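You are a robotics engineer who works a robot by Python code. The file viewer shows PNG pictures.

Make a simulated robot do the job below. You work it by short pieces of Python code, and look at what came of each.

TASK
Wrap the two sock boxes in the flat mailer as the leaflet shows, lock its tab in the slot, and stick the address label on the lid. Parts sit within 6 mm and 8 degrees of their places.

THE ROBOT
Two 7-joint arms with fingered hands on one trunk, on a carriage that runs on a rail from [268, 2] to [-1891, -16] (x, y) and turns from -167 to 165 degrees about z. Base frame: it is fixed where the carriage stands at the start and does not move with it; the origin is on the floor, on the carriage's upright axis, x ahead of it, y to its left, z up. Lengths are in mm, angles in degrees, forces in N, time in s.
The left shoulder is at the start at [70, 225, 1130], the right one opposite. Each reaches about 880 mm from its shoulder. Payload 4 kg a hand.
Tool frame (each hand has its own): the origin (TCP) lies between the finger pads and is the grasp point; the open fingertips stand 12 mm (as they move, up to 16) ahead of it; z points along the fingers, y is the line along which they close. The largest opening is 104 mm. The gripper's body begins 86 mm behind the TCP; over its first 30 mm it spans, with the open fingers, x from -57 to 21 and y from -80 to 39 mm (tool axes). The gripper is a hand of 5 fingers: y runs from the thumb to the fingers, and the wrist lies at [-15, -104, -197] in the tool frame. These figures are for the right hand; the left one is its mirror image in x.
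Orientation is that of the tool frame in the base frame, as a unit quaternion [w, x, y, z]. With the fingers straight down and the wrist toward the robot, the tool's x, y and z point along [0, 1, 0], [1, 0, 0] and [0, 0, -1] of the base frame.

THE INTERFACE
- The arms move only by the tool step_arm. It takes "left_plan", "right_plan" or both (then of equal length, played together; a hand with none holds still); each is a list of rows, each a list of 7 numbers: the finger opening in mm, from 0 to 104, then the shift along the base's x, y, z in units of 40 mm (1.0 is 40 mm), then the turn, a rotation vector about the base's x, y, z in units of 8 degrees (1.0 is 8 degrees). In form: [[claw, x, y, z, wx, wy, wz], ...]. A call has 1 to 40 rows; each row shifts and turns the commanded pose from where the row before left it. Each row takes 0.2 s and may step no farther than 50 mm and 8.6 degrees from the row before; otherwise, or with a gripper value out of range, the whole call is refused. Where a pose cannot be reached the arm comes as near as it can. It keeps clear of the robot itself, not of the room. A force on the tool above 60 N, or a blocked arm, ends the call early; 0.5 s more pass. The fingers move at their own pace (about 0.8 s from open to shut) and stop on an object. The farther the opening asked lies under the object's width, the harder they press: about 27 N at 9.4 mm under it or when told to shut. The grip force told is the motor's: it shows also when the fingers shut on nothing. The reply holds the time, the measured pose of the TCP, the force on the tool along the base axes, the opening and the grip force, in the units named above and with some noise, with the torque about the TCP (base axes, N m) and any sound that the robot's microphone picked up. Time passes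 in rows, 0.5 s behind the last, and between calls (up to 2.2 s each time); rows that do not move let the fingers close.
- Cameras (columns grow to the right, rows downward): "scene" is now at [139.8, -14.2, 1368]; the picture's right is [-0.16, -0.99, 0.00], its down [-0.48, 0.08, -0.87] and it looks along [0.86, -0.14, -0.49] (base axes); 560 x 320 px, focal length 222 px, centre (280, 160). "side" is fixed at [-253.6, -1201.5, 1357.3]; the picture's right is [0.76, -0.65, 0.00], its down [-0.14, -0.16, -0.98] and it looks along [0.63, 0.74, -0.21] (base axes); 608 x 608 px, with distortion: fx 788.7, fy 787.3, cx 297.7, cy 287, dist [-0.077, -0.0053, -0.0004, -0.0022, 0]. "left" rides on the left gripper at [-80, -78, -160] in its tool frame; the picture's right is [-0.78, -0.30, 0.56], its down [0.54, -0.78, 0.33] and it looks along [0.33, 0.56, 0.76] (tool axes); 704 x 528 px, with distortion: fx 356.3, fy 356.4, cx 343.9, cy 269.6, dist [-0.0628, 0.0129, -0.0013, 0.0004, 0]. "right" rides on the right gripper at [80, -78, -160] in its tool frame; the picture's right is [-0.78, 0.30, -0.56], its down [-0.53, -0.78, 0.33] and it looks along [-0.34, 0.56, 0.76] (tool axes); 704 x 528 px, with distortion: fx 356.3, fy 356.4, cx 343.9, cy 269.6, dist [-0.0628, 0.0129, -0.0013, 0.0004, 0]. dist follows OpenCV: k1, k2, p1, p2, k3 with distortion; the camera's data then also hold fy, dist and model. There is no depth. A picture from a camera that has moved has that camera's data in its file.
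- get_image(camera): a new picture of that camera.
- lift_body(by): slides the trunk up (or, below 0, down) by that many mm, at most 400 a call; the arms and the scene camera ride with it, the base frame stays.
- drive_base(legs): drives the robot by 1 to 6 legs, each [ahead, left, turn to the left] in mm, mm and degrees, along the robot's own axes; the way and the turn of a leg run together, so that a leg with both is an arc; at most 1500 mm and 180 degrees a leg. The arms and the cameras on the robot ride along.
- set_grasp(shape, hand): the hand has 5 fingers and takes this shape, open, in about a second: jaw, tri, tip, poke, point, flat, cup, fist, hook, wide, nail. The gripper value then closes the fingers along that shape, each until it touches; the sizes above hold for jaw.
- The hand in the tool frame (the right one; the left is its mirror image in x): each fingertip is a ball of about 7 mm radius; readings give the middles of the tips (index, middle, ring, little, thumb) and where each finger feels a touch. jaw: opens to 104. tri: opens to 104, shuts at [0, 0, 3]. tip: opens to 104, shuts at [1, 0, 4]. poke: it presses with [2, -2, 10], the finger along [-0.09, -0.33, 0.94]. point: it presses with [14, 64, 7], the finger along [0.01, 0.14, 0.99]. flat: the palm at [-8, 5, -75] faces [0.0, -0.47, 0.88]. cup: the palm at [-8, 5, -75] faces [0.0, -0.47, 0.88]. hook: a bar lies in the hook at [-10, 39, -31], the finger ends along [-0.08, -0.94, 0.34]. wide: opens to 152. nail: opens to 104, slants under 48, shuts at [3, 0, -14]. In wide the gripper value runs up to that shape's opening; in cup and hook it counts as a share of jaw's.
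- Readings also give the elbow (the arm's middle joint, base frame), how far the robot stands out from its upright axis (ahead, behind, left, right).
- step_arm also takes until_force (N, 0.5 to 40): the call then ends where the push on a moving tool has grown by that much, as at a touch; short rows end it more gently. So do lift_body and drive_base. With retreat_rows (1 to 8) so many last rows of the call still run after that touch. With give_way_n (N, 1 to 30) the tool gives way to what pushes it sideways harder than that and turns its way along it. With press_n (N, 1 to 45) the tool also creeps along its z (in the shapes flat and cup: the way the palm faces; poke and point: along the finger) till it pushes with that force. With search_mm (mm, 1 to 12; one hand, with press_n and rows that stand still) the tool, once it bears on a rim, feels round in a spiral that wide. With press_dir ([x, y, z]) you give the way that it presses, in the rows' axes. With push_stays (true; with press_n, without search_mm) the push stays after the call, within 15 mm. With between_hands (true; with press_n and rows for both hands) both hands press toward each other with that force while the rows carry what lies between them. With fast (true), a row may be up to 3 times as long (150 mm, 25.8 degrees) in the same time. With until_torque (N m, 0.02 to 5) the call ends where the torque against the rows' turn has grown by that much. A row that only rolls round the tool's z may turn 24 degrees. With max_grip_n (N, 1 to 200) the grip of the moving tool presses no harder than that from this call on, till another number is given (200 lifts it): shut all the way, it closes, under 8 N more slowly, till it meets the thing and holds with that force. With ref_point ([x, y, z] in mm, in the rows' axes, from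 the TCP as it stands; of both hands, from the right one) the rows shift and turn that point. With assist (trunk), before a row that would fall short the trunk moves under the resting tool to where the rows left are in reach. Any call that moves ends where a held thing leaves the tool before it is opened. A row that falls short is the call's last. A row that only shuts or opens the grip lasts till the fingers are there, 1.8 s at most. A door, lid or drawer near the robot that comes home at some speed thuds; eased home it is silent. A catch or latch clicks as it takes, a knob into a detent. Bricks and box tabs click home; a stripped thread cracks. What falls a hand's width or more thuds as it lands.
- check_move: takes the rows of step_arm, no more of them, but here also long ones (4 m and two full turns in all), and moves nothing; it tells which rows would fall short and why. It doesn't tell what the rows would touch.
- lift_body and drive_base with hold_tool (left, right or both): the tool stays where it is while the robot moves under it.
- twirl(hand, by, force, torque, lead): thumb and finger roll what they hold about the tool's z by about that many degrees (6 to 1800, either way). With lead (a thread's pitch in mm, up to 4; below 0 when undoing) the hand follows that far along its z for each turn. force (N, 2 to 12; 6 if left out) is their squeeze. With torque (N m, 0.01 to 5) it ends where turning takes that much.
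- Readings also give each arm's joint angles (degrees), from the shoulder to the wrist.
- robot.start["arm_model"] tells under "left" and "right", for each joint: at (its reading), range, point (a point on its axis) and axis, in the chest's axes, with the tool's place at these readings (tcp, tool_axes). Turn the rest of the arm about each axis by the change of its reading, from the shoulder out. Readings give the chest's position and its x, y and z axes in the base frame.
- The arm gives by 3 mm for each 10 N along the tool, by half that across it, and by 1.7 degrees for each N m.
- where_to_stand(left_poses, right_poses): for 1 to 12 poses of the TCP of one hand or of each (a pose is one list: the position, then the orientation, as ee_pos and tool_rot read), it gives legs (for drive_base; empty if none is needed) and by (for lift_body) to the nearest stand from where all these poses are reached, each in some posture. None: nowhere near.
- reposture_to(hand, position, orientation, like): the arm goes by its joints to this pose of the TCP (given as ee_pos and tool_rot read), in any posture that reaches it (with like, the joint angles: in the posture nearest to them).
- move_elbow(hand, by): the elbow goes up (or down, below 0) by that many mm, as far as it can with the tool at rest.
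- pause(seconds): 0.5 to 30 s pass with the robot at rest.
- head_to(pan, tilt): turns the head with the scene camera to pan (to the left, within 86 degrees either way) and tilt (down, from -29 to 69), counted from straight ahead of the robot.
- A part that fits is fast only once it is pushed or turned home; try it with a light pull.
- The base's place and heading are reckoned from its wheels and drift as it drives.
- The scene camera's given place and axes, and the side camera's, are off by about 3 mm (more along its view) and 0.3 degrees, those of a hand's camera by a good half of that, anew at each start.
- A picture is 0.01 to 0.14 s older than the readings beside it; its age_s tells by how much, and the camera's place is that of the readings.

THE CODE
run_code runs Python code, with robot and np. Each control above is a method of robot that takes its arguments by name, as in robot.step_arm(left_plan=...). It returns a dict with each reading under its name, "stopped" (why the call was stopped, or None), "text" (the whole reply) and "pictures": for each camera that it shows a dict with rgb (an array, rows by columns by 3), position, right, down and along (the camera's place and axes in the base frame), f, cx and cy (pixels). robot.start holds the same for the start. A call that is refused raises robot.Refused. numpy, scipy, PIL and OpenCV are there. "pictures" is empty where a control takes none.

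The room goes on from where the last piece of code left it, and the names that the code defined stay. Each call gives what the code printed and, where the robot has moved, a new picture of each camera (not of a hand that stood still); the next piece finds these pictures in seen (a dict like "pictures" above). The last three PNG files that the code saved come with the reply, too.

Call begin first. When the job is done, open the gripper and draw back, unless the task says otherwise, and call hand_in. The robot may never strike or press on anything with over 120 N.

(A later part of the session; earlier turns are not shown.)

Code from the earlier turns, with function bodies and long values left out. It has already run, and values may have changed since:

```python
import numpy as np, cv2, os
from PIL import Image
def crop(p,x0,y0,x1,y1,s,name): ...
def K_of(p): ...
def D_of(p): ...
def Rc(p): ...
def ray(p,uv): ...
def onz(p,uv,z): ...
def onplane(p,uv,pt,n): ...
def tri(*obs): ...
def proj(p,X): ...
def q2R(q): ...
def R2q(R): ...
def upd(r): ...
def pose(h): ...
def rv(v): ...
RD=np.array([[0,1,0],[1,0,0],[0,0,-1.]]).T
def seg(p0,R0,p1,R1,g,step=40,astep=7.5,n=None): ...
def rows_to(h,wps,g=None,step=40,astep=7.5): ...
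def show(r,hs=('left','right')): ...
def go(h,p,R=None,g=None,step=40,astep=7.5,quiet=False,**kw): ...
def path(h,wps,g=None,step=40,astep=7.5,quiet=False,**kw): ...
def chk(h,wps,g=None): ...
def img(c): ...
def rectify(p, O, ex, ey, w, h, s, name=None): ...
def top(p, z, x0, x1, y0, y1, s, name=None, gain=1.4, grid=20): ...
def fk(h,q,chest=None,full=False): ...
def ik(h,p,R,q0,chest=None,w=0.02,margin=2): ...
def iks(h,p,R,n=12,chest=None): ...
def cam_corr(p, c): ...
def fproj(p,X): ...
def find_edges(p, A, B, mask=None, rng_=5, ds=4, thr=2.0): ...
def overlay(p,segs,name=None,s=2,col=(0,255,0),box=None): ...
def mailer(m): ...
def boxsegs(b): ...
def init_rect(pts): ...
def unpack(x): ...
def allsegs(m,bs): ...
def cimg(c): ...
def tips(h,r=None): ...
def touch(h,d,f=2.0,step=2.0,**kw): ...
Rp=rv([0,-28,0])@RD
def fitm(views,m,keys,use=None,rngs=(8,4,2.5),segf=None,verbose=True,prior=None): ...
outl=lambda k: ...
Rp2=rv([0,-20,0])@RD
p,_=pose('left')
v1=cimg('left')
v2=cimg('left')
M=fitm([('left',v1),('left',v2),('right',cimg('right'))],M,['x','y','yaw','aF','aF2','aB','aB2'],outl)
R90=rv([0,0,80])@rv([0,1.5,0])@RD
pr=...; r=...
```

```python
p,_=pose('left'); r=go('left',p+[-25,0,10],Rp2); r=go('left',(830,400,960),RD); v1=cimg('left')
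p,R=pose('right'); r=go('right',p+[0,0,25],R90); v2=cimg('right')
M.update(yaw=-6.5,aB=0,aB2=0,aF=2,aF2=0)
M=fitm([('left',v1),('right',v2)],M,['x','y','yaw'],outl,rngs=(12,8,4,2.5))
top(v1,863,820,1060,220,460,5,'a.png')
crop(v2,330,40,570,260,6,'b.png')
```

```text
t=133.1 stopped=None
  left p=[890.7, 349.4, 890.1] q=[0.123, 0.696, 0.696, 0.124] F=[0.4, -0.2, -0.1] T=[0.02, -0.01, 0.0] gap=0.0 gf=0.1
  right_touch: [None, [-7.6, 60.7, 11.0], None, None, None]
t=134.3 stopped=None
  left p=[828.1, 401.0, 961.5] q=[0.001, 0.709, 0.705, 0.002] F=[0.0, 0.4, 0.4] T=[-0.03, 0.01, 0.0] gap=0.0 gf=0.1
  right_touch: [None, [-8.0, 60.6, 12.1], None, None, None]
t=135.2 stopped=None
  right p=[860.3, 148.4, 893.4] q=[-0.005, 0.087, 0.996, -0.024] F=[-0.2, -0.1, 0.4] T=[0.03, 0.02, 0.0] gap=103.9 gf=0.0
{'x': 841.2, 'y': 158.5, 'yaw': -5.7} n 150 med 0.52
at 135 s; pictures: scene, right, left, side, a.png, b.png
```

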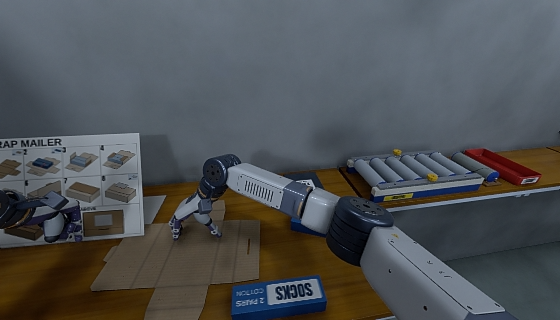

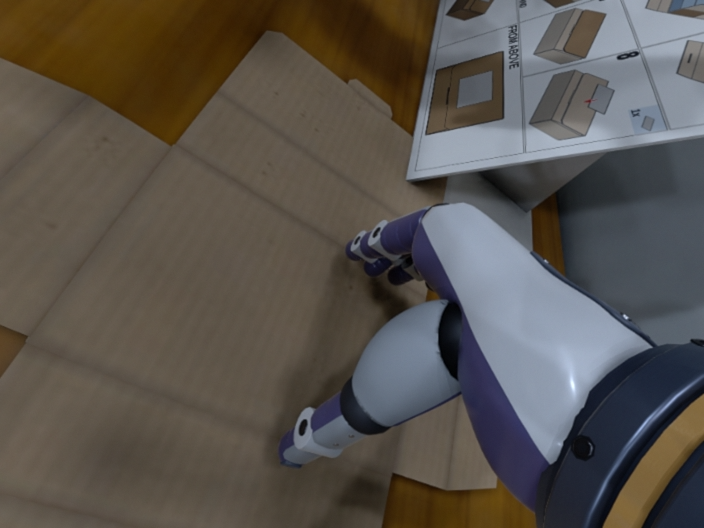

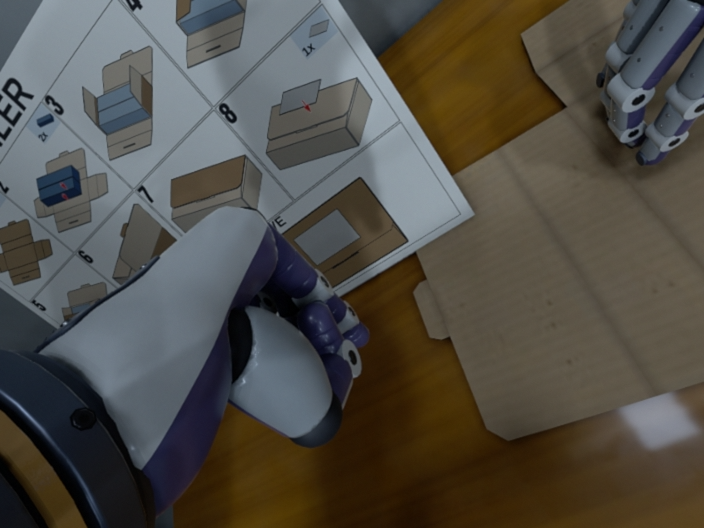

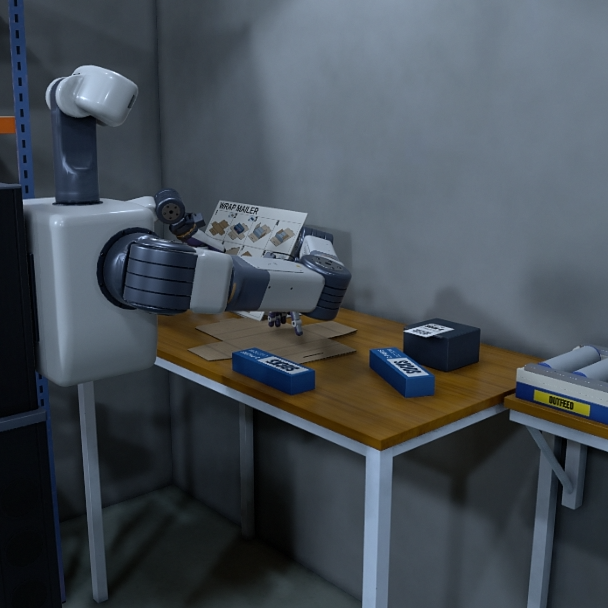

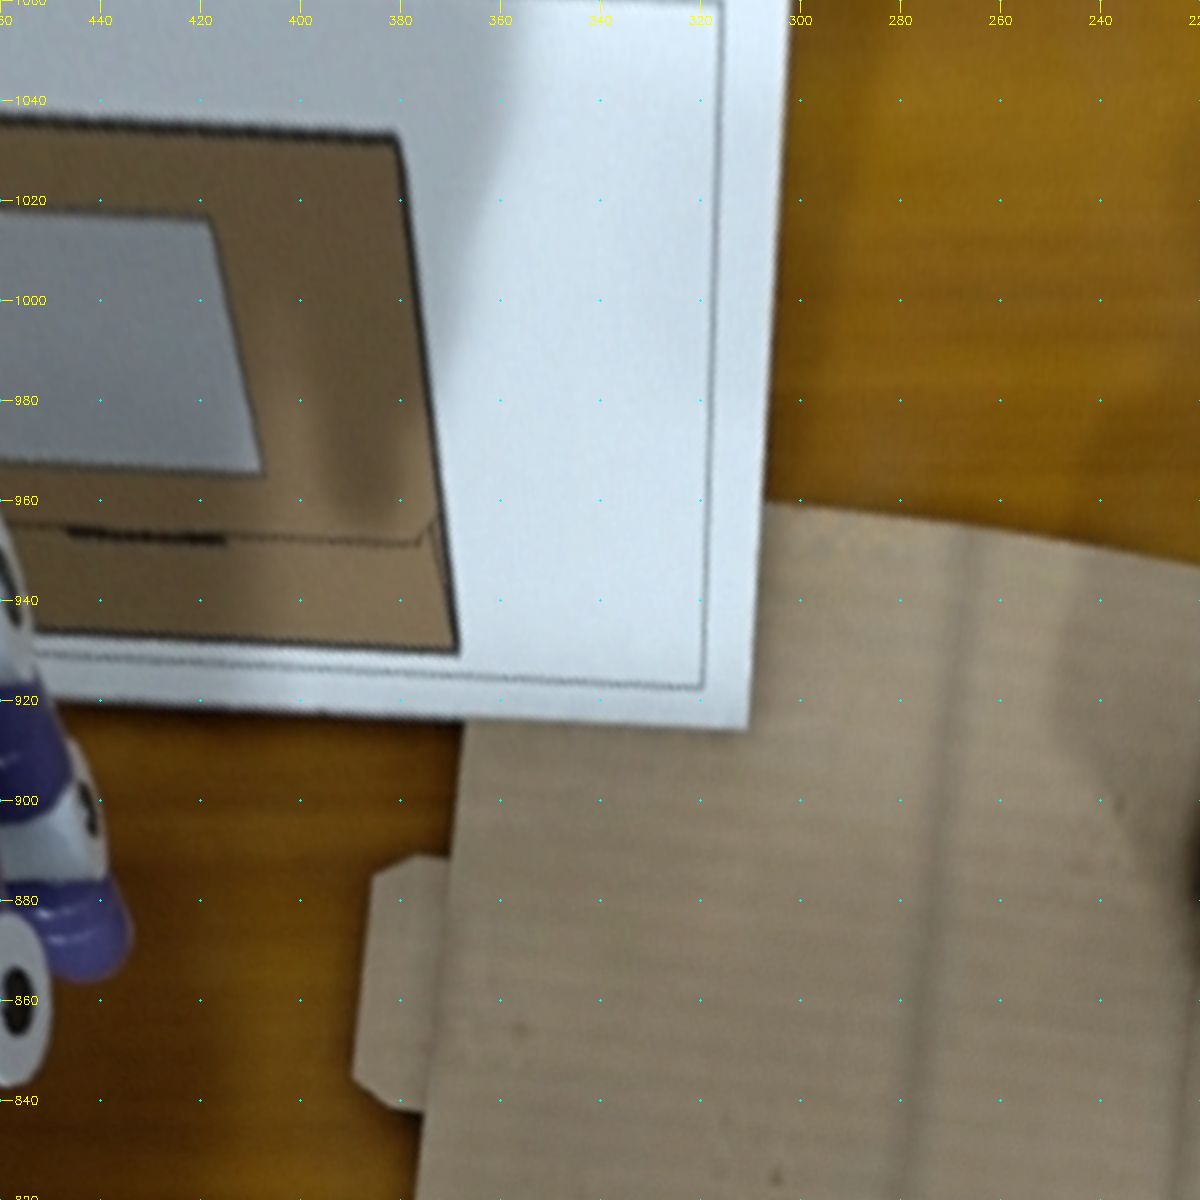

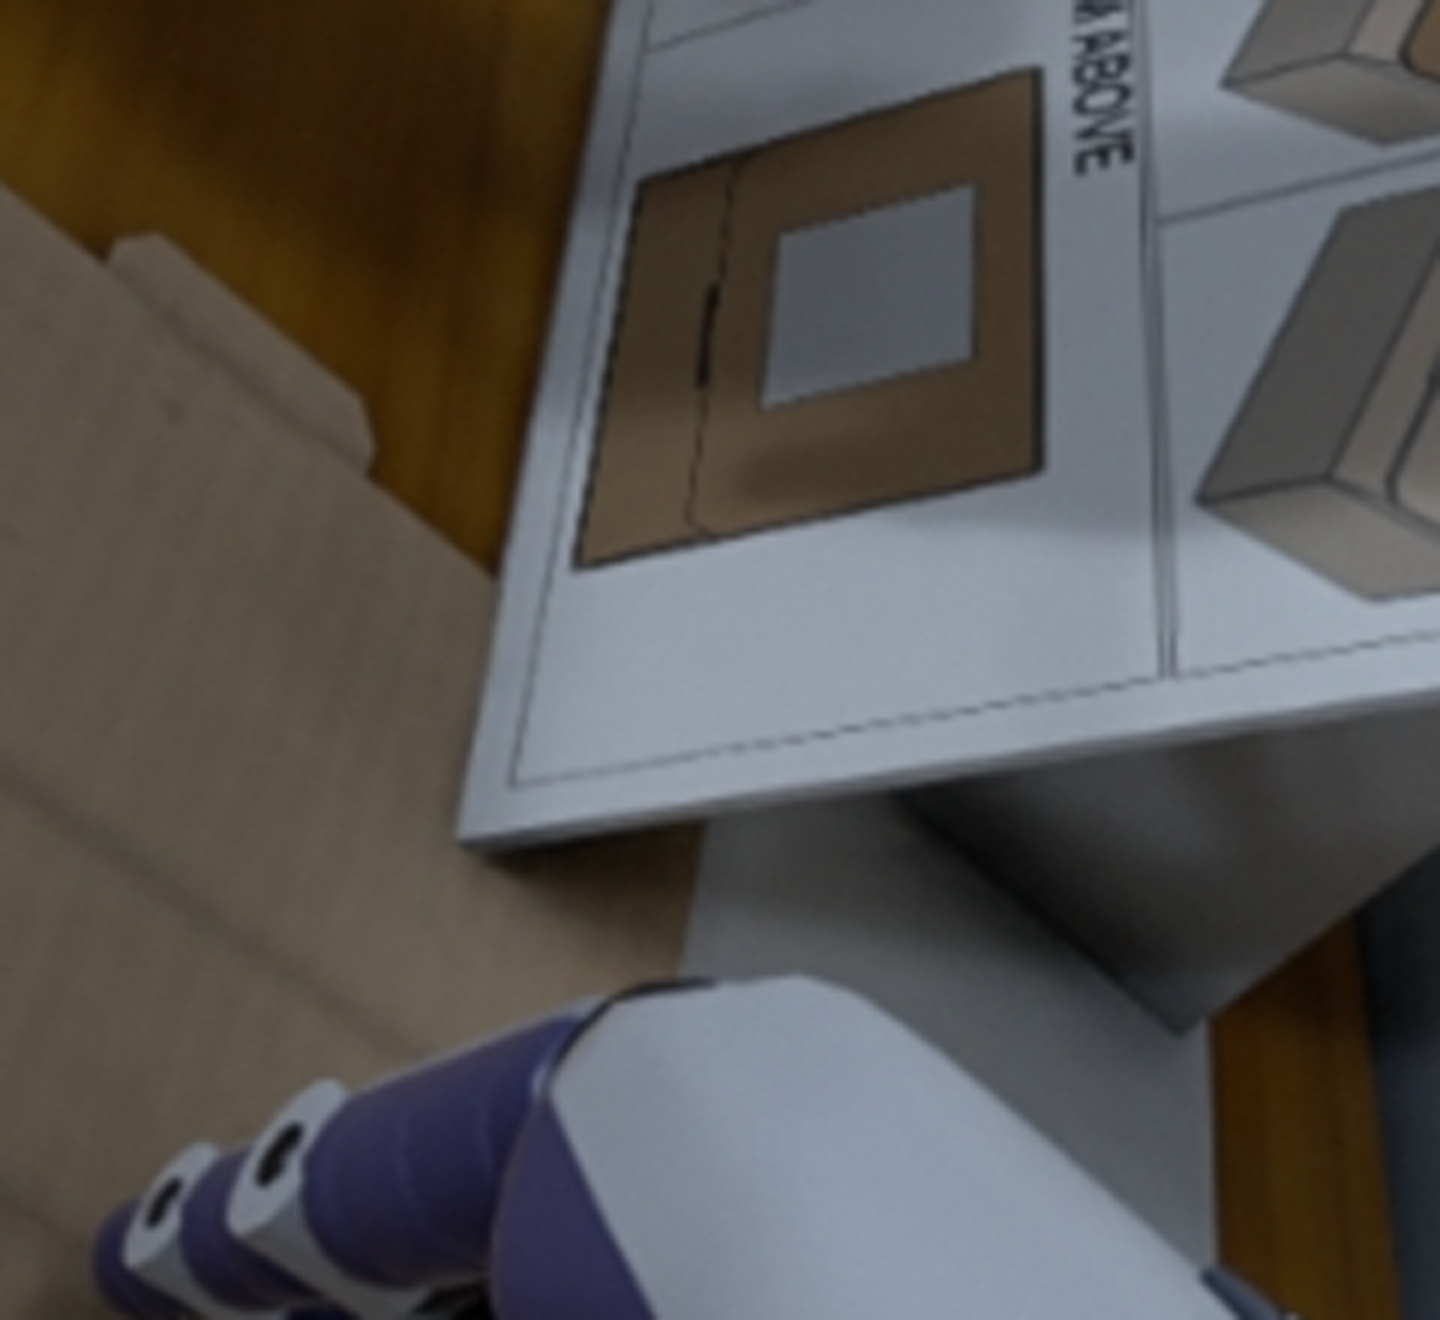

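```python
def RO(yaw=0,pitch=0,roll=0): return rv([0,0,yaw])@rv([roll,0,0])@rv([0,-pitch,0])@RD
r=go('left',(850,400,960),RO(-25,20))
p,R=pose('right'); r=go('right',p+[0,0,30],R90)
r=upd(robot.set_grasp(shape='poke',hand='right'))
Rr=RO(75,22)
r=go('right',(850,255,900),Rr); print(r['right_elbow'],r['right_joint angles'])
r=go('right',(850,255,882),Rr)
r=upd(robot.step_arm(right_plan=[[104,0,0,0,0,0,0]]*6,press_n=8,press_dir=[0,0,-1])); show(r,('right',))
r=upd(robot.step_arm(right_plan=[[104,0,0,0,0,0,0]]*8,press_n=30,press_dir=[0,0,-1],push_stays=True)); show(r,('right',)); print(r['right_fingertips'])
r=path('left',[((885,350,900),RO(-25,20)),((900,345,880),RO(-25,20))]); print(r['left_elbow'])
```

```text
t=137.5 stopped=None
  left p=[849.1, 400.9, 960.5] q=[0.144, 0.831, 0.531, 0.087] F=[0.9, -0.5, 0.2] T=[0.0, 0.02, -0.01] gap=0.0 gf=0.1
t=138.4 stopped=None
  right p=[861.3, 147.7, 922.1] q=[-0.005, 0.086, 0.996, -0.016] F=[0.3, 0.4, -0.4] T=[0.02, -0.03, 0.0] gap=103.9 gf=0.1
t=141.3 stopped=None
  right p=[848.2, 254.7, 901.2] q=[0.026, 0.132, 0.972, 0.19] F=[-1.0, 0.8, 0.0] T=[-0.02, -0.01, -0.02] gap=0.0 gf=0.1
[647.6, -190.0, 1042.1] [74.6, -2.6, -80.0, 61.1, 90.4, -34.6, -22.5]
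t=142.0 stopped=None
  right p=[849.3, 255.4, 882.5] q=[0.026, 0.126, 0.973, 0.191] F=[0.0, 0.3, -0.3] T=[0.02, 0.04, 0.02] gap=0.0 gf=0.1
t=143.7 stopped=None
  right p=[850.5, 255.9, 873.0] q=[0.026, 0.127, 0.972, 0.194] F=[1.2, 0.5, 7.2] T=[0.02, 0.01, 0.0] gap=0.0 gf=0.0
  right_touch: [[4.2, 1.8, 11.5], None, None, None, None]
t=145.9 stopped=None
  right p=[848.3, 255.5, 871.7] q=[0.028, 0.126, 0.97, 0.205] F=[-0.7, -2.2, 27.5] T=[0.05, 0.1, 0.02] gap=0.0 gf=0.0
  right_touch: [[3.8, 6.4, 10.9], None, None, None, None]
[[2.4, 2.5, 4.1], [-9.7, -3.5, -46.8], [-25.1, -7.3, -54.9], [-38.5, -8.9, -62.3], [6.0, -2.5, -40.9]]
t=148.1 stopped=None
  left p=[901.1, 346.4, 876.0] q=[0.146, 0.831, 0.528, 0.095] F=[0.0, 0.8, 0.8] T=[-0.01, 0.02, -0.03] gap=0.0 gf=0.3
  right_touch: [[4.4, 3.9, 10.2], None, None, None, None]
[453.6, 525.8, 1035.0]
at 148 s; pictures: scene, right, left, side
```

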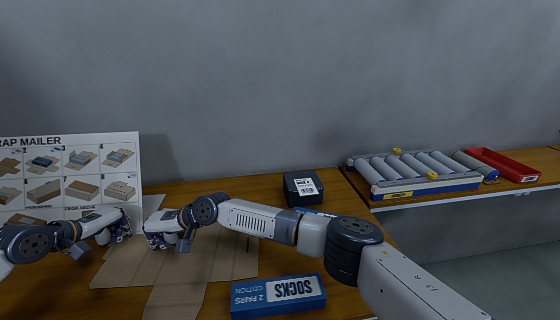

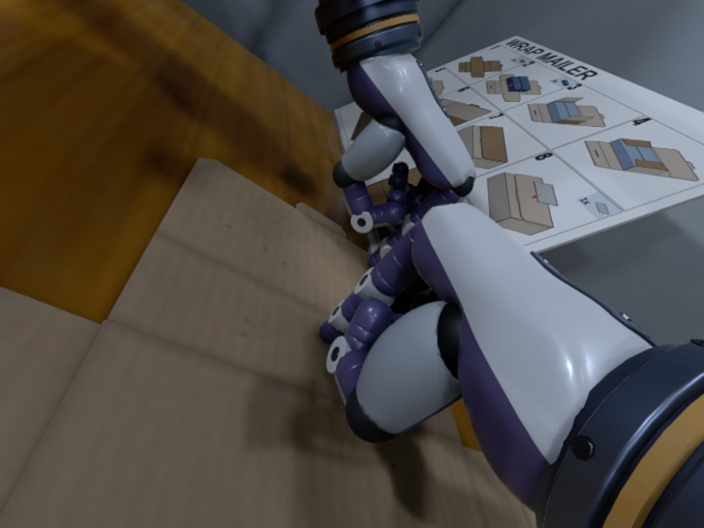

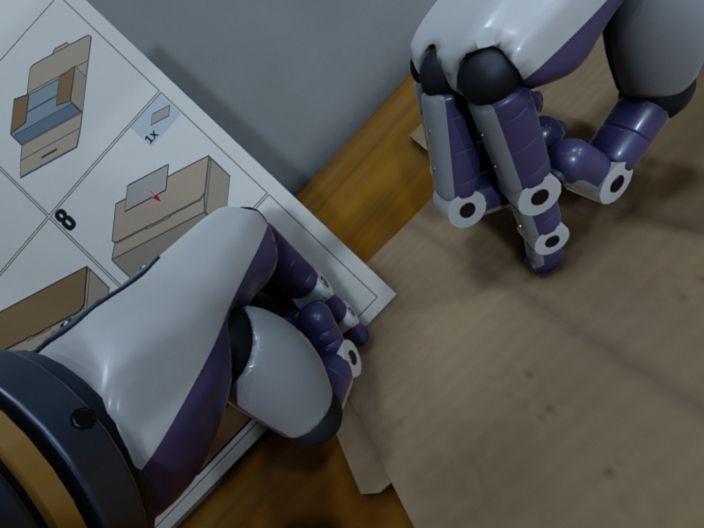

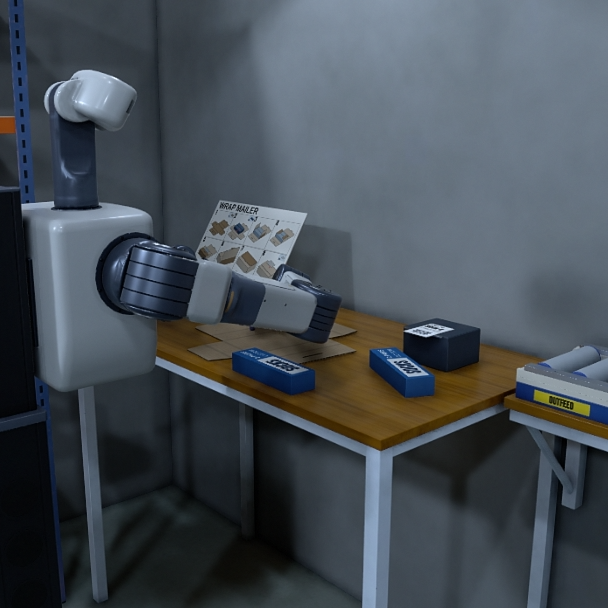

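```python
r=upd(robot.step_arm(left_plan=[[104,0,0,4/40,0,0,0]]+[[104,0,0,0,0,0,0]]))
ims=[]
for i in range(8):
    r=upd(robot.step_arm(left_plan=[[104,2/40,0,0,0,0,0]]*2+[[104,0,0,0,0,0,0]]*2))
    print(r['left_ee_pos'],r['left_wrist_force'],r['right_wrist_force'],r['right_ee_pos'],r['left_fingertips'][0])
    ims.append(cimg('left'))
    if abs(r['left_wrist_force'][0])>19: break
Image.fromarray(np.hstack([top(p,865,800,1020,200,400,3.4) for p in (ims[0],ims[-1])])).save('a.png')
```

```text
[905.9, 345.4, 882.2] [-0.2, -0.8, -0.1] [-2.6, -5.6, 33.9] [847.4, 254.4, 870.9] [-2.4, 1.2, 2.9]
[909.9, 345.1, 881.0] [-0.1, -0.5, 0.6] [-0.6, -3.2, 28.3] [847.4, 254.5, 871.0] [-2.0, -0.7, 2.7]
[912.6, 345.7, 882.0] [-4.8, 0.0, 2.1] [0.8, -0.9, 28.4] [847.5, 254.6, 871.0] [-3.2, -1.9, 1.7]
[912.9, 345.2, 882.6] [-12.9, 0.3, 2.8] [1.8, -1.1, 29.6] [847.3, 254.2, 870.9] [-3.2, -1.9, 1.7]
[914.5, 344.9, 883.2] [-18.9, 0.8, 5.6] [6.3, -0.8, 29.7] [849.7, 256.1, 870.8] [-3.2, -1.9, 1.7]
[919.6, 345.0, 883.3] [-21.7, -0.7, 5.0] [9.5, 0.2, 27.9] [850.7, 253.6, 870.1] [-3.2, -1.9, 1.7]
at 159 s; pictures: scene, left, side, a.png
```

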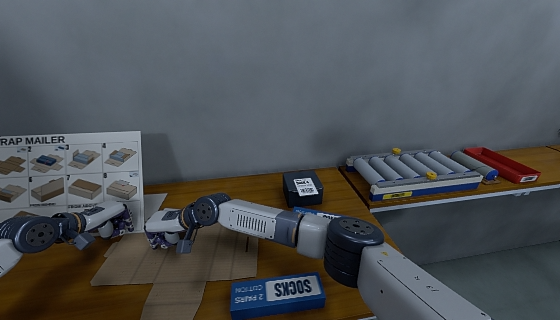

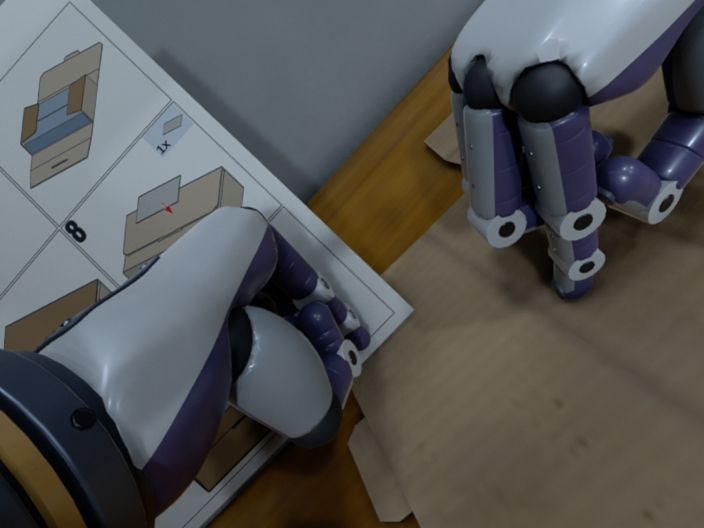

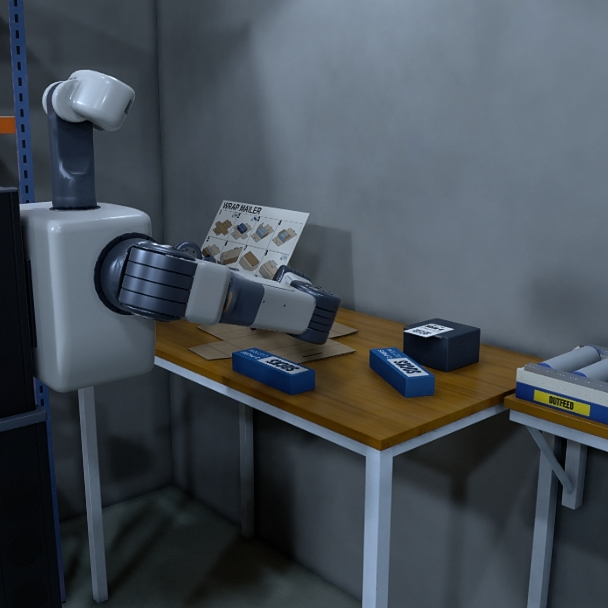

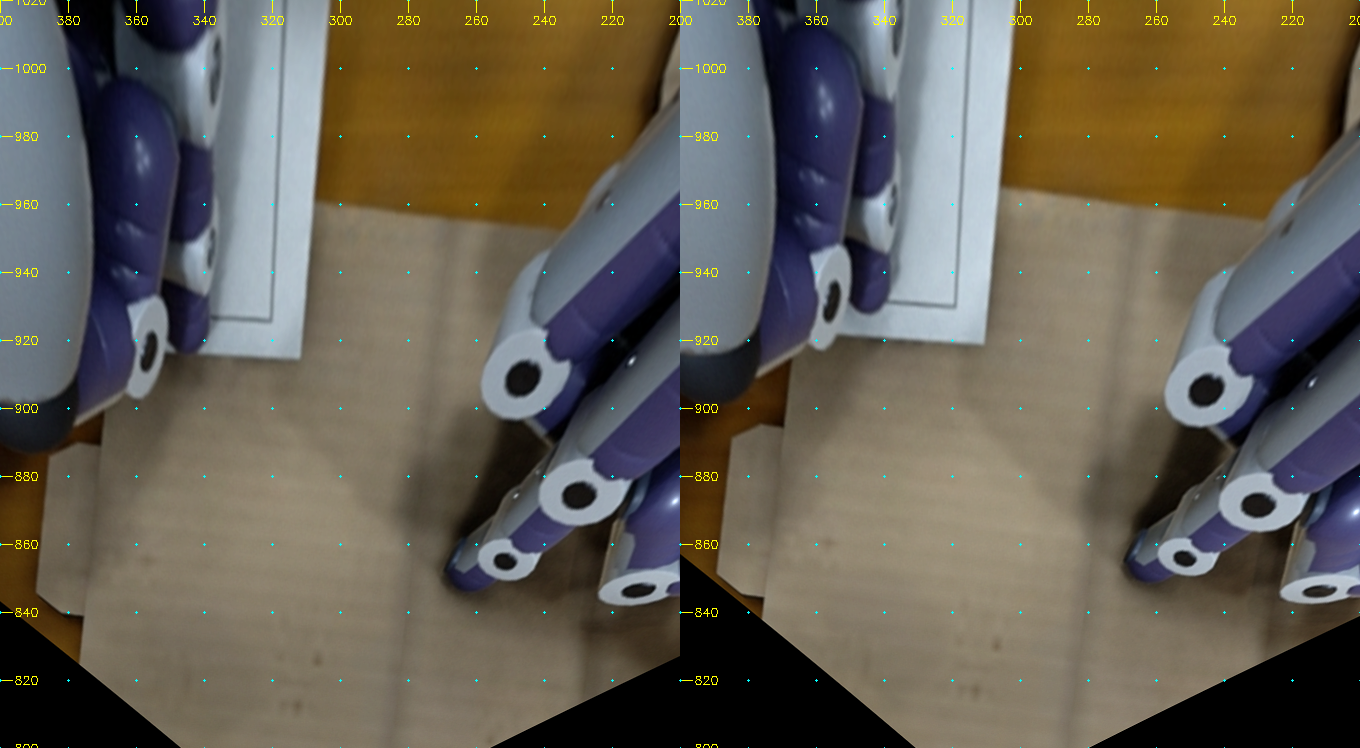

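```python
import time
ims=[cimg('left')]
for i in range(2):
    t0=time.time(); r=upd(robot.pause(seconds=25)); print(time.time()-t0,r['left_ee_pos'],r['left_wrist_force'],r['right_wrist_force'],r['right_ee_pos'])
    ims.append(cimg('left'))
Image.fromarray(np.hstack([top(p,865,820,1000,270,400,5) for p in (ims[0],ims[-1])])).save('a.png')
```

```text
44.72903656959534 [923.8, 344.5, 884.1] [-4.0, 0.7, 3.0] [-7.4, -6.9, 29.1] [845.4, 254.9, 872.3]
37.07896041870117 [924.2, 345.1, 882.5] [-2.1, 1.0, 2.2] [-7.5, -6.5, 29.5] [846.1, 254.8, 871.7]
at 209 s; pictures: scene, right, left, side, a.png
```

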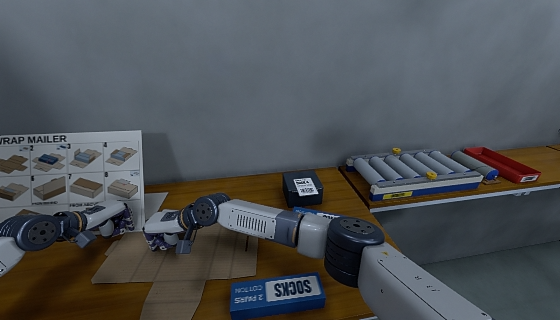

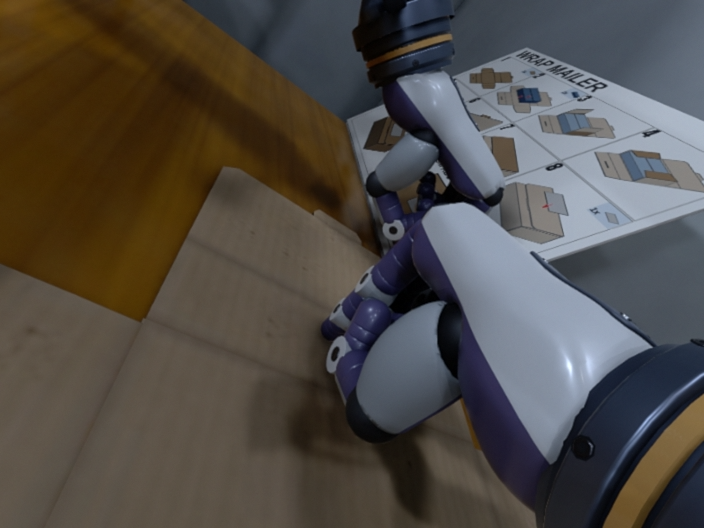

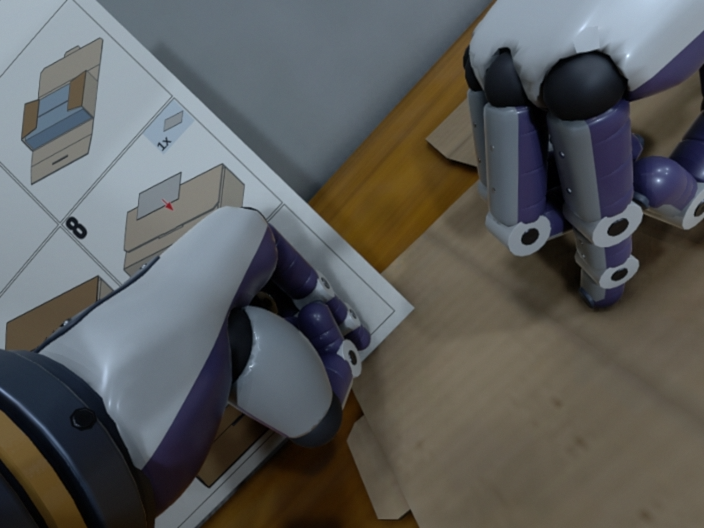

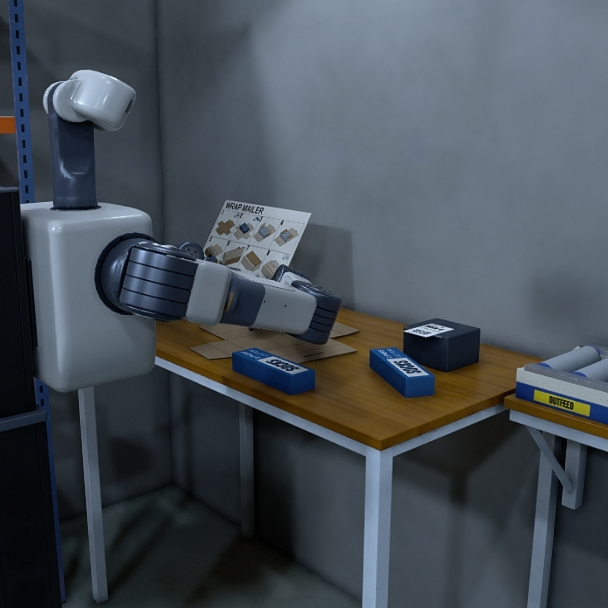

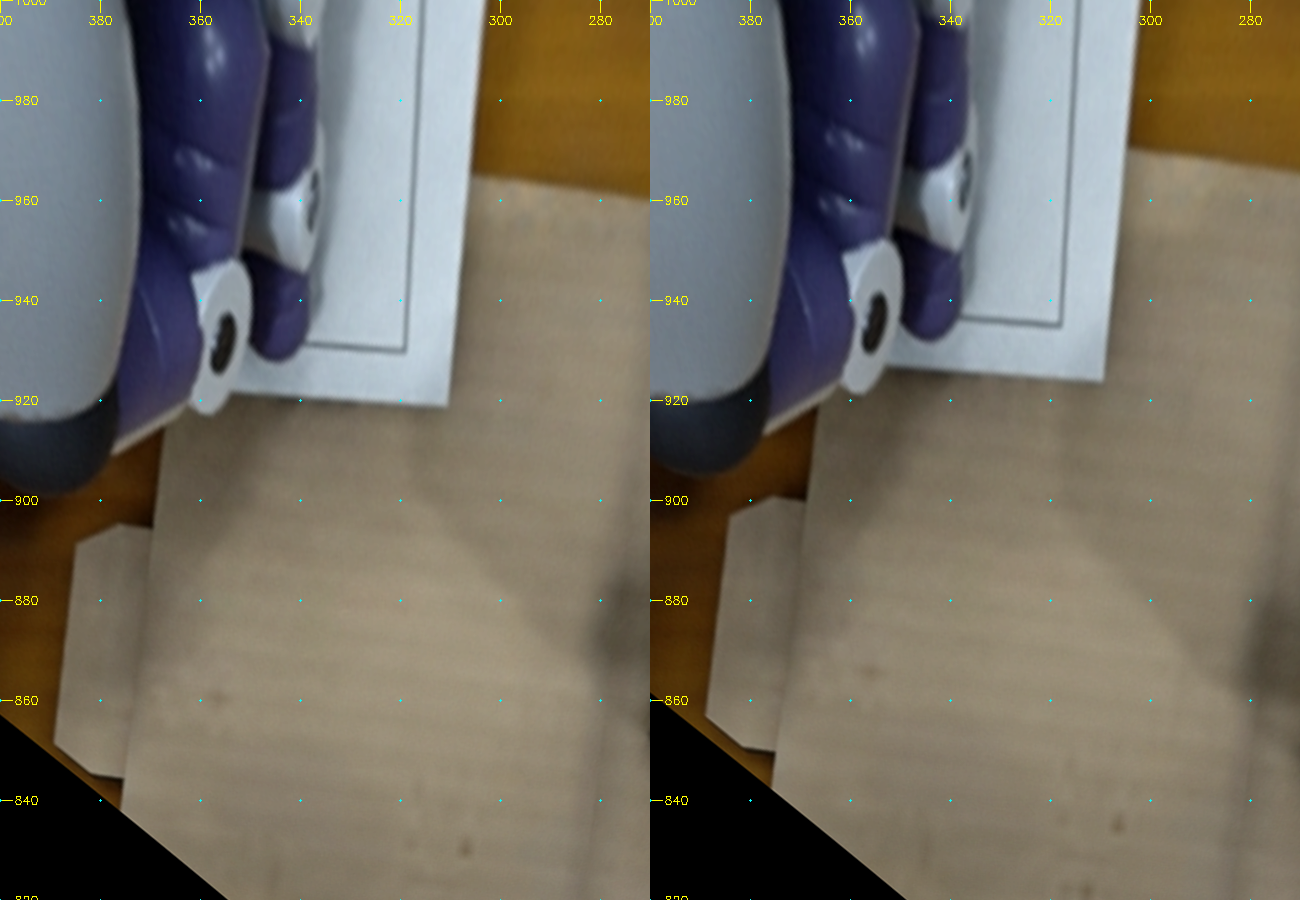

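```python
p,R=pose('left'); r=go('left',p+[-20,0,8],RO(-25,20))
p,R=pose('right'); r=go('right',p+[0,0,25],Rr); r=go('right',(820,60,960),Rr)
r=go('left',(880,420,900),RO(-10,35)); print(r['left_elbow'],r['left_joint angles']); w1=cimg('left')
crop(w1,330,130,630,370,4.6,'a.png')
```

```text
t=210.9 stopped=None
  left p=[905.3, 345.5, 889.4] q=[0.146, 0.831, 0.529, 0.089] F=[0.1, -0.2, 0.8] T=[0.0, -0.01, 0.0] gap=0.0 gf=0.0
  right_touch: [[2.6, 7.4, 9.9], None, None, None, None]
t=211.7 stopped=None
  right p=[848.9, 256.2, 874.4] q=[0.023, 0.131, 0.976, 0.174] F=[-0.8, -0.3, -0.4] T=[-0.01, 0.0, 0.06] gap=0.0 gf=0.0
t=213.4 stopped=None
  right p=[818.7, 59.0, 961.7] q=[0.027, 0.127, 0.973, 0.189] F=[1.0, -0.1, -0.1] T=[0.02, -0.02, 0.0] gap=0.0 gf=0.0
t=214.5 stopped=None
  left p=[881.0, 419.7, 899.8] q=[0.231, 0.731, 0.613, 0.192] F=[0.3, 0.2, -0.1] T=[-0.01, -0.04, -0.02] gap=0.0 gf=0.1
[381.9, 552.7, 1046.9] [26.5, 75.0, -37.4, 99.7, 37.6, -13.6, 39.4]
at 215 s; pictures: scene, right, left, side, a.png
```

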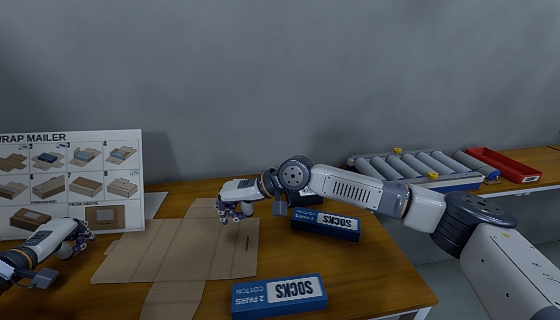

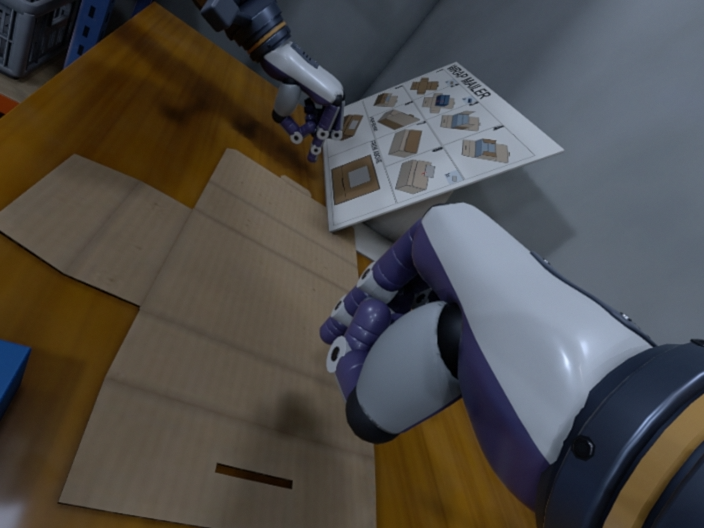

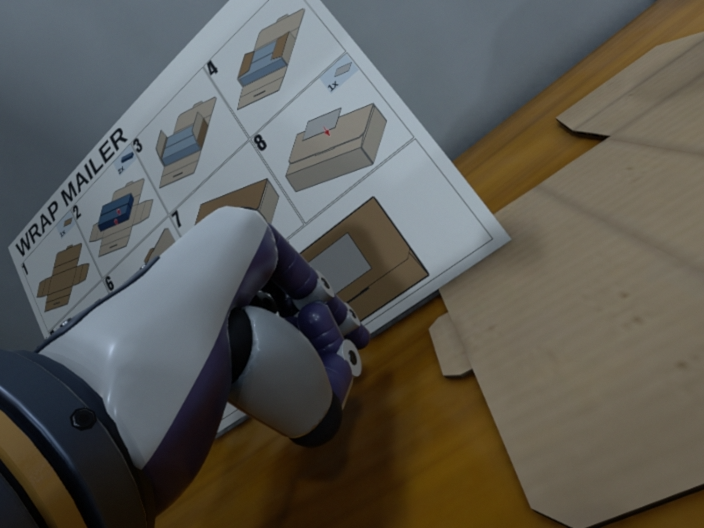

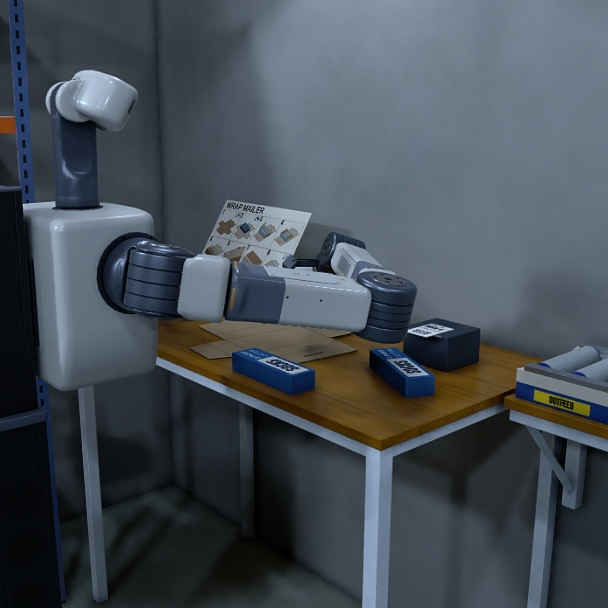

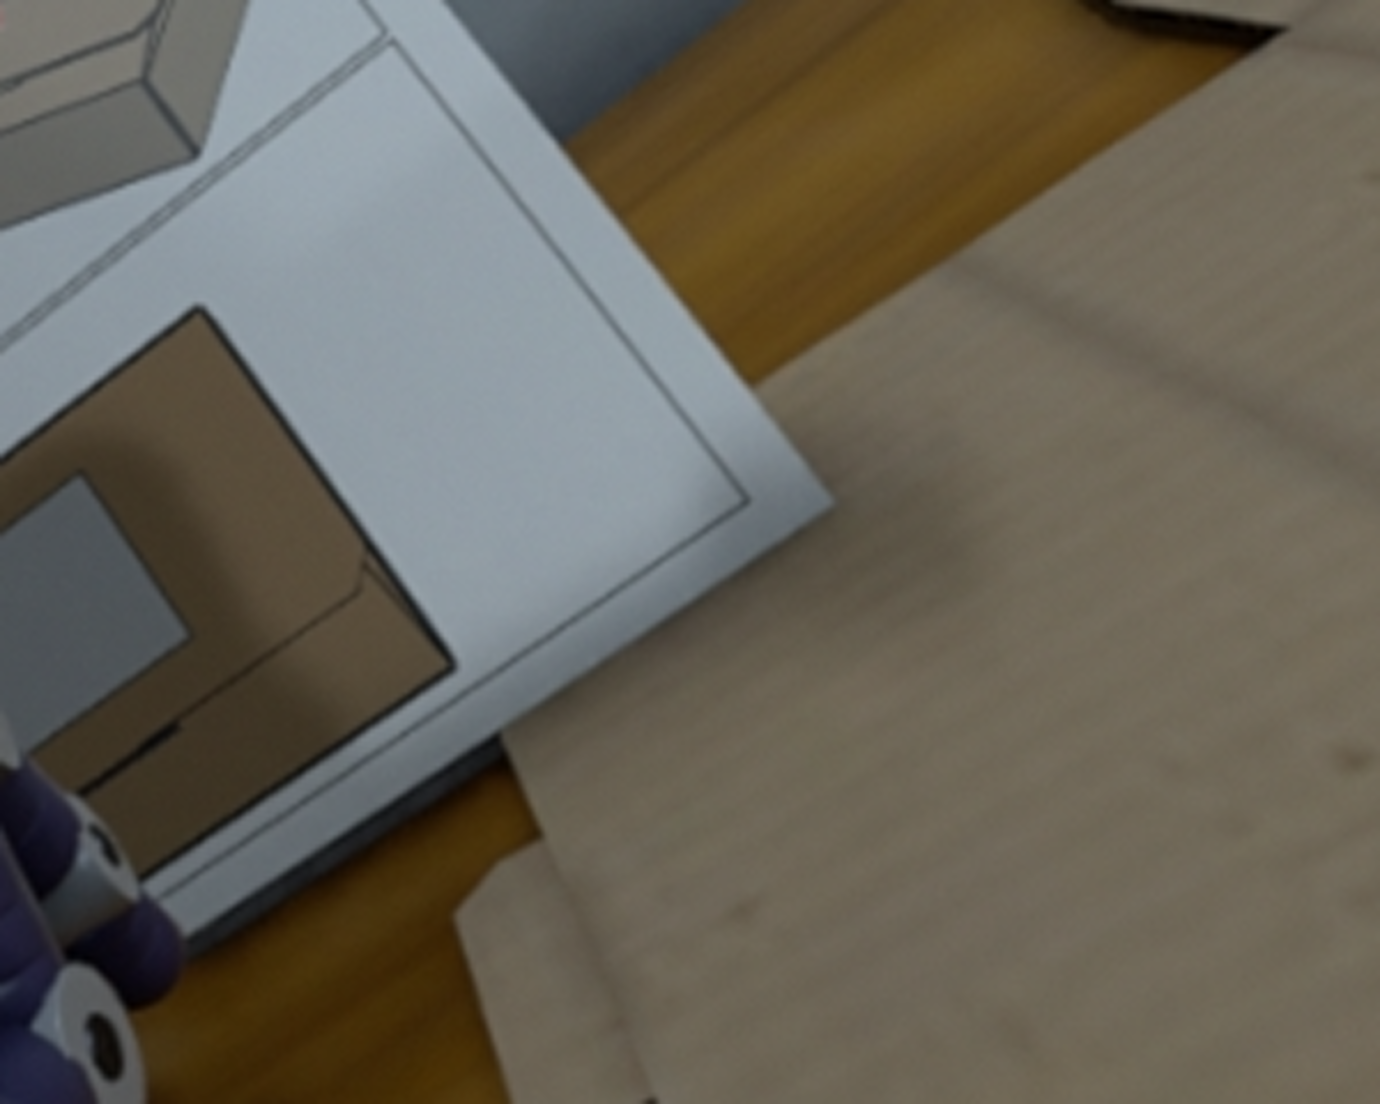

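```python
r=go('left',(860,430,950),RO(-25,20))
M.update(x=846,y=159,yaw=-7.5)
M=fitm([('left',w1),('right',cimg('right'))],M,['x','y','yaw'],lambda k:outl(k) and k[0] in 'NS',rngs=(12,8,4,2.5))
Rr=RO(75,24)
chk('right',[((845,288,900),Rr),((845,288,868),Rr)])
r=go('right',(845,288,905),Rr); print(r['right_elbow'],r['right_joint angles'])
r=go('right',(845,288,884),Rr)
r=path('left',[((895,345,905),RO(-25,20)),((908,332,883),RO(-25,20))]); print(r['left_elbow'])
r=upd(robot.step_arm(right_plan=[[104,0,0,0,0,0,0]]*6,press_n=8,press_dir=[0,0,-1])); show(r,('right',))
```

```text
t=216.7 stopped=None
  left p=[855.8, 427.9, 956.1] q=[0.147, 0.831, 0.529, 0.094] F=[0.4, 0.6, 0.4] T=[0.04, 0.0, -0.02] gap=0.0 gf=0.1
{'x': 849.7, 'y': 163.6, 'yaw': -7.6} n 93 med 0.24
every row is in reach
right fingertips at the last pose, as now bent (base frame): [[845.0, 290.0, 864.0], [849.0, 263.0, 908.0], [863.0, 253.0, 914.0], [875.0, 245.0, 919.0], [836.0, 270.0, 903.0]]
t=218.5 stopped=None
  right p=[846.5, 287.2, 905.4] q=[0.028, 0.129, 0.97, 0.204] F=[-0.5, 0.4, 0.9] T=[0.02, 0.0, 0.04] gap=0.0 gf=0.1
[647.9, -157.7, 1057.1] [76.3, -7.6, -83.6, 55.1, 96.7, -30.7, -26.0]
t=219.0 stopped=None
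  right p=[846.6, 288.8, 882.1] q=[0.026, 0.124, 0.97, 0.209] F=[0.6, 0.3, 0.8] T=[0.01, 0.02, 0.0] gap=0.0 gf=0.1
t=220.3 stopped=None
  left p=[907.0, 332.8, 881.7] q=[0.146, 0.831, 0.528, 0.094] F=[0.1, 1.4, 0.3] T=[-0.02, 0.03, -0.01] gap=0.0 gf=0.1
[463.6, 526.2, 1049.5]
t=222.1 stopped=None
  right p=[844.8, 286.7, 872.0] q=[0.026, 0.124, 0.969, 0.212] F=[0.0, -2.4, 7.2] T=[0.05, 0.04, 0.0] gap=0.0 gf=0.1
  right_touch: [[4.1, 2.2, 10.0], None, None, None, None]
at 222 s; pictures: scene, right, left, side
```

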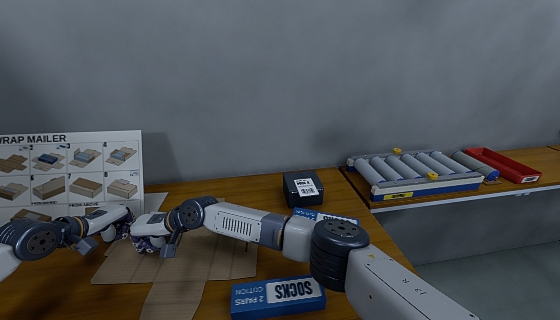

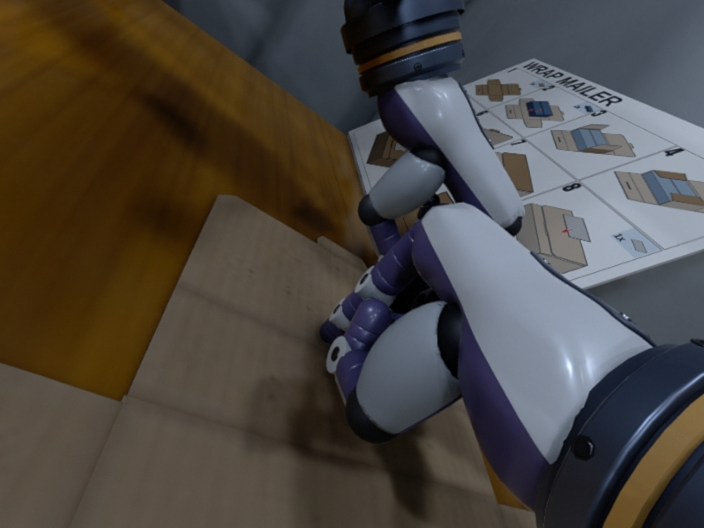

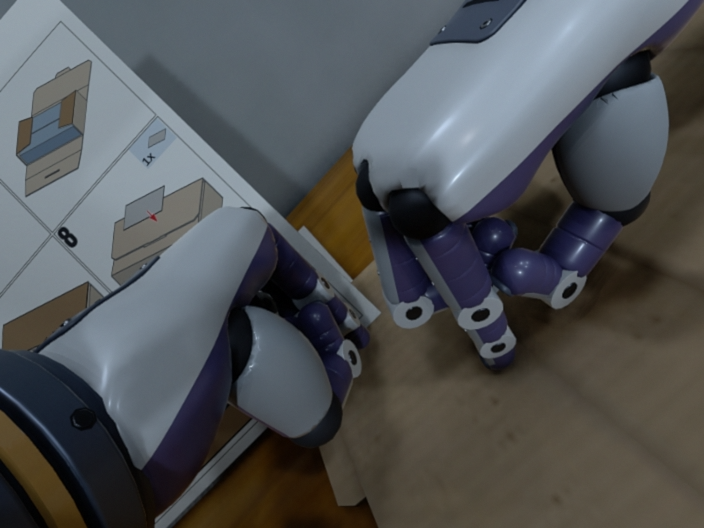

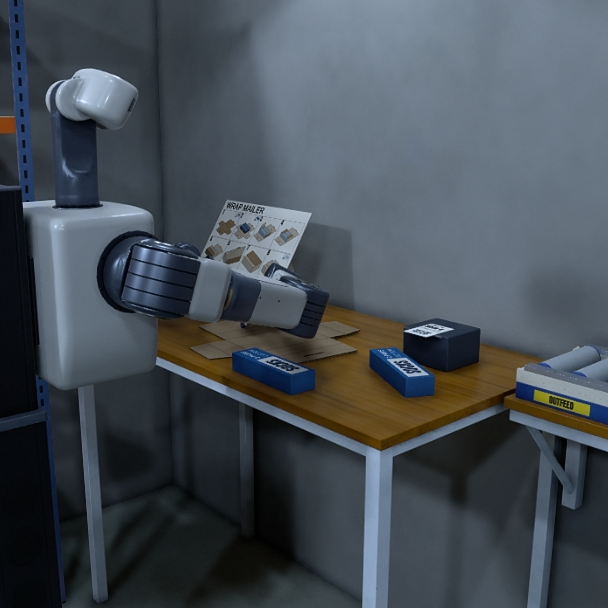

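```python
r=upd(robot.step_arm(right_plan=[[104,0,0,0,0,0,0]]*8,press_n=42,press_dir=[0,0,-1],push_stays=True)); show(r,('right',)); print(r['right_fingertips'][0])
r=upd(robot.step_arm(left_plan=[[104,5/40,0,0,0,0,0]]*2+[[104,0,0,0,0,0,0]]*1))
ims=[cimg('left')]
for i in range(8):
    r=upd(robot.step_arm(left_plan=[[104,2.5/40,0.4/40,0,0,0,0]]*2))
    print(r['stopped'],r['left_ee_pos'],r['left_wrist_force'],r['right_wrist_force'],r['right_ee_pos'],r['left_fingertips'][0],r['right_fingertips'][0])
    ims.append(cimg('left'))
    if abs(r['left_wrist_force'][0])>40 or r['stopped']: break
Image.fromarray(np.hstack([top(p,865,820,1000,270,400,5) for p in (ims[0],ims[-1])])).save('a.png')
```

```text
t=224.2 stopped=None
  right p=[846.3, 287.9, 873.1] q=[0.029, 0.126, 0.965, 0.228] F=[2.3, -5.5, 43.1] T=[0.37, 0.14, 0.01] gap=0.0 gf=0.1
  right_touch: [[5.2, 3.9, 9.8], None, None, None, None]
[2.8, 1.8, 3.1]
None [921.6, 333.9, 883.0] [-0.7, 0.0, -0.2] [2.6, -2.6, 41.6] [845.2, 288.7, 872.5] [-2.2, -0.6, 3.1] [1.8, -0.1, 3.2]
None [924.5, 333.4, 884.1] [-3.1, -0.5, 1.3] [3.7, -1.9, 41.4] [845.1, 288.5, 872.5] [-2.7, -1.5, 2.3] [1.8, -0.1, 3.2]
None [926.0, 334.9, 883.6] [-15.5, -0.8, 2.6] [4.9, -2.4, 40.3] [845.0, 288.6, 872.4] [-2.8, -2.4, 1.9] [1.8, 1.7, 3.1]
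None [928.1, 336.5, 886.4] [-24.9, 1.4, 3.9] [9.4, -1.1, 41.2] [845.1, 289.4, 870.9] [-2.9, -3.4, 2.6] [2.2, -0.1, 2.3]
None [931.2, 337.5, 889.1] [-32.5, 0.3, 8.5] [15.4, 1.1, 40.2] [847.5, 287.4, 870.8] [-3.0, -3.8, 1.3] [6.1, 0.7, 3.1]
None [939.1, 338.6, 889.6] [-22.0, 1.2, 8.2] [2.4, -3.1, 41.0] [843.0, 287.7, 871.6] [-1.5, -0.3, 2.5] [1.4, 1.2, 3.2]
None [943.8, 337.5, 891.2] [-23.3, -1.6, 10.0] [3.6, -2.8, 41.4] [843.1, 287.7, 871.5] [-2.6, -3.1, 1.5] [1.4, 1.2, 3.2]
None [947.5, 338.1, 892.0] [-23.5, -1.1, 10.4] [2.6, -2.5, 40.5] [841.0, 289.4, 871.4] [-2.9, -2.5, 2.1] [2.4, 2.1, 3.8]
at 234 s; pictures: scene, right, left, side, a.png
```

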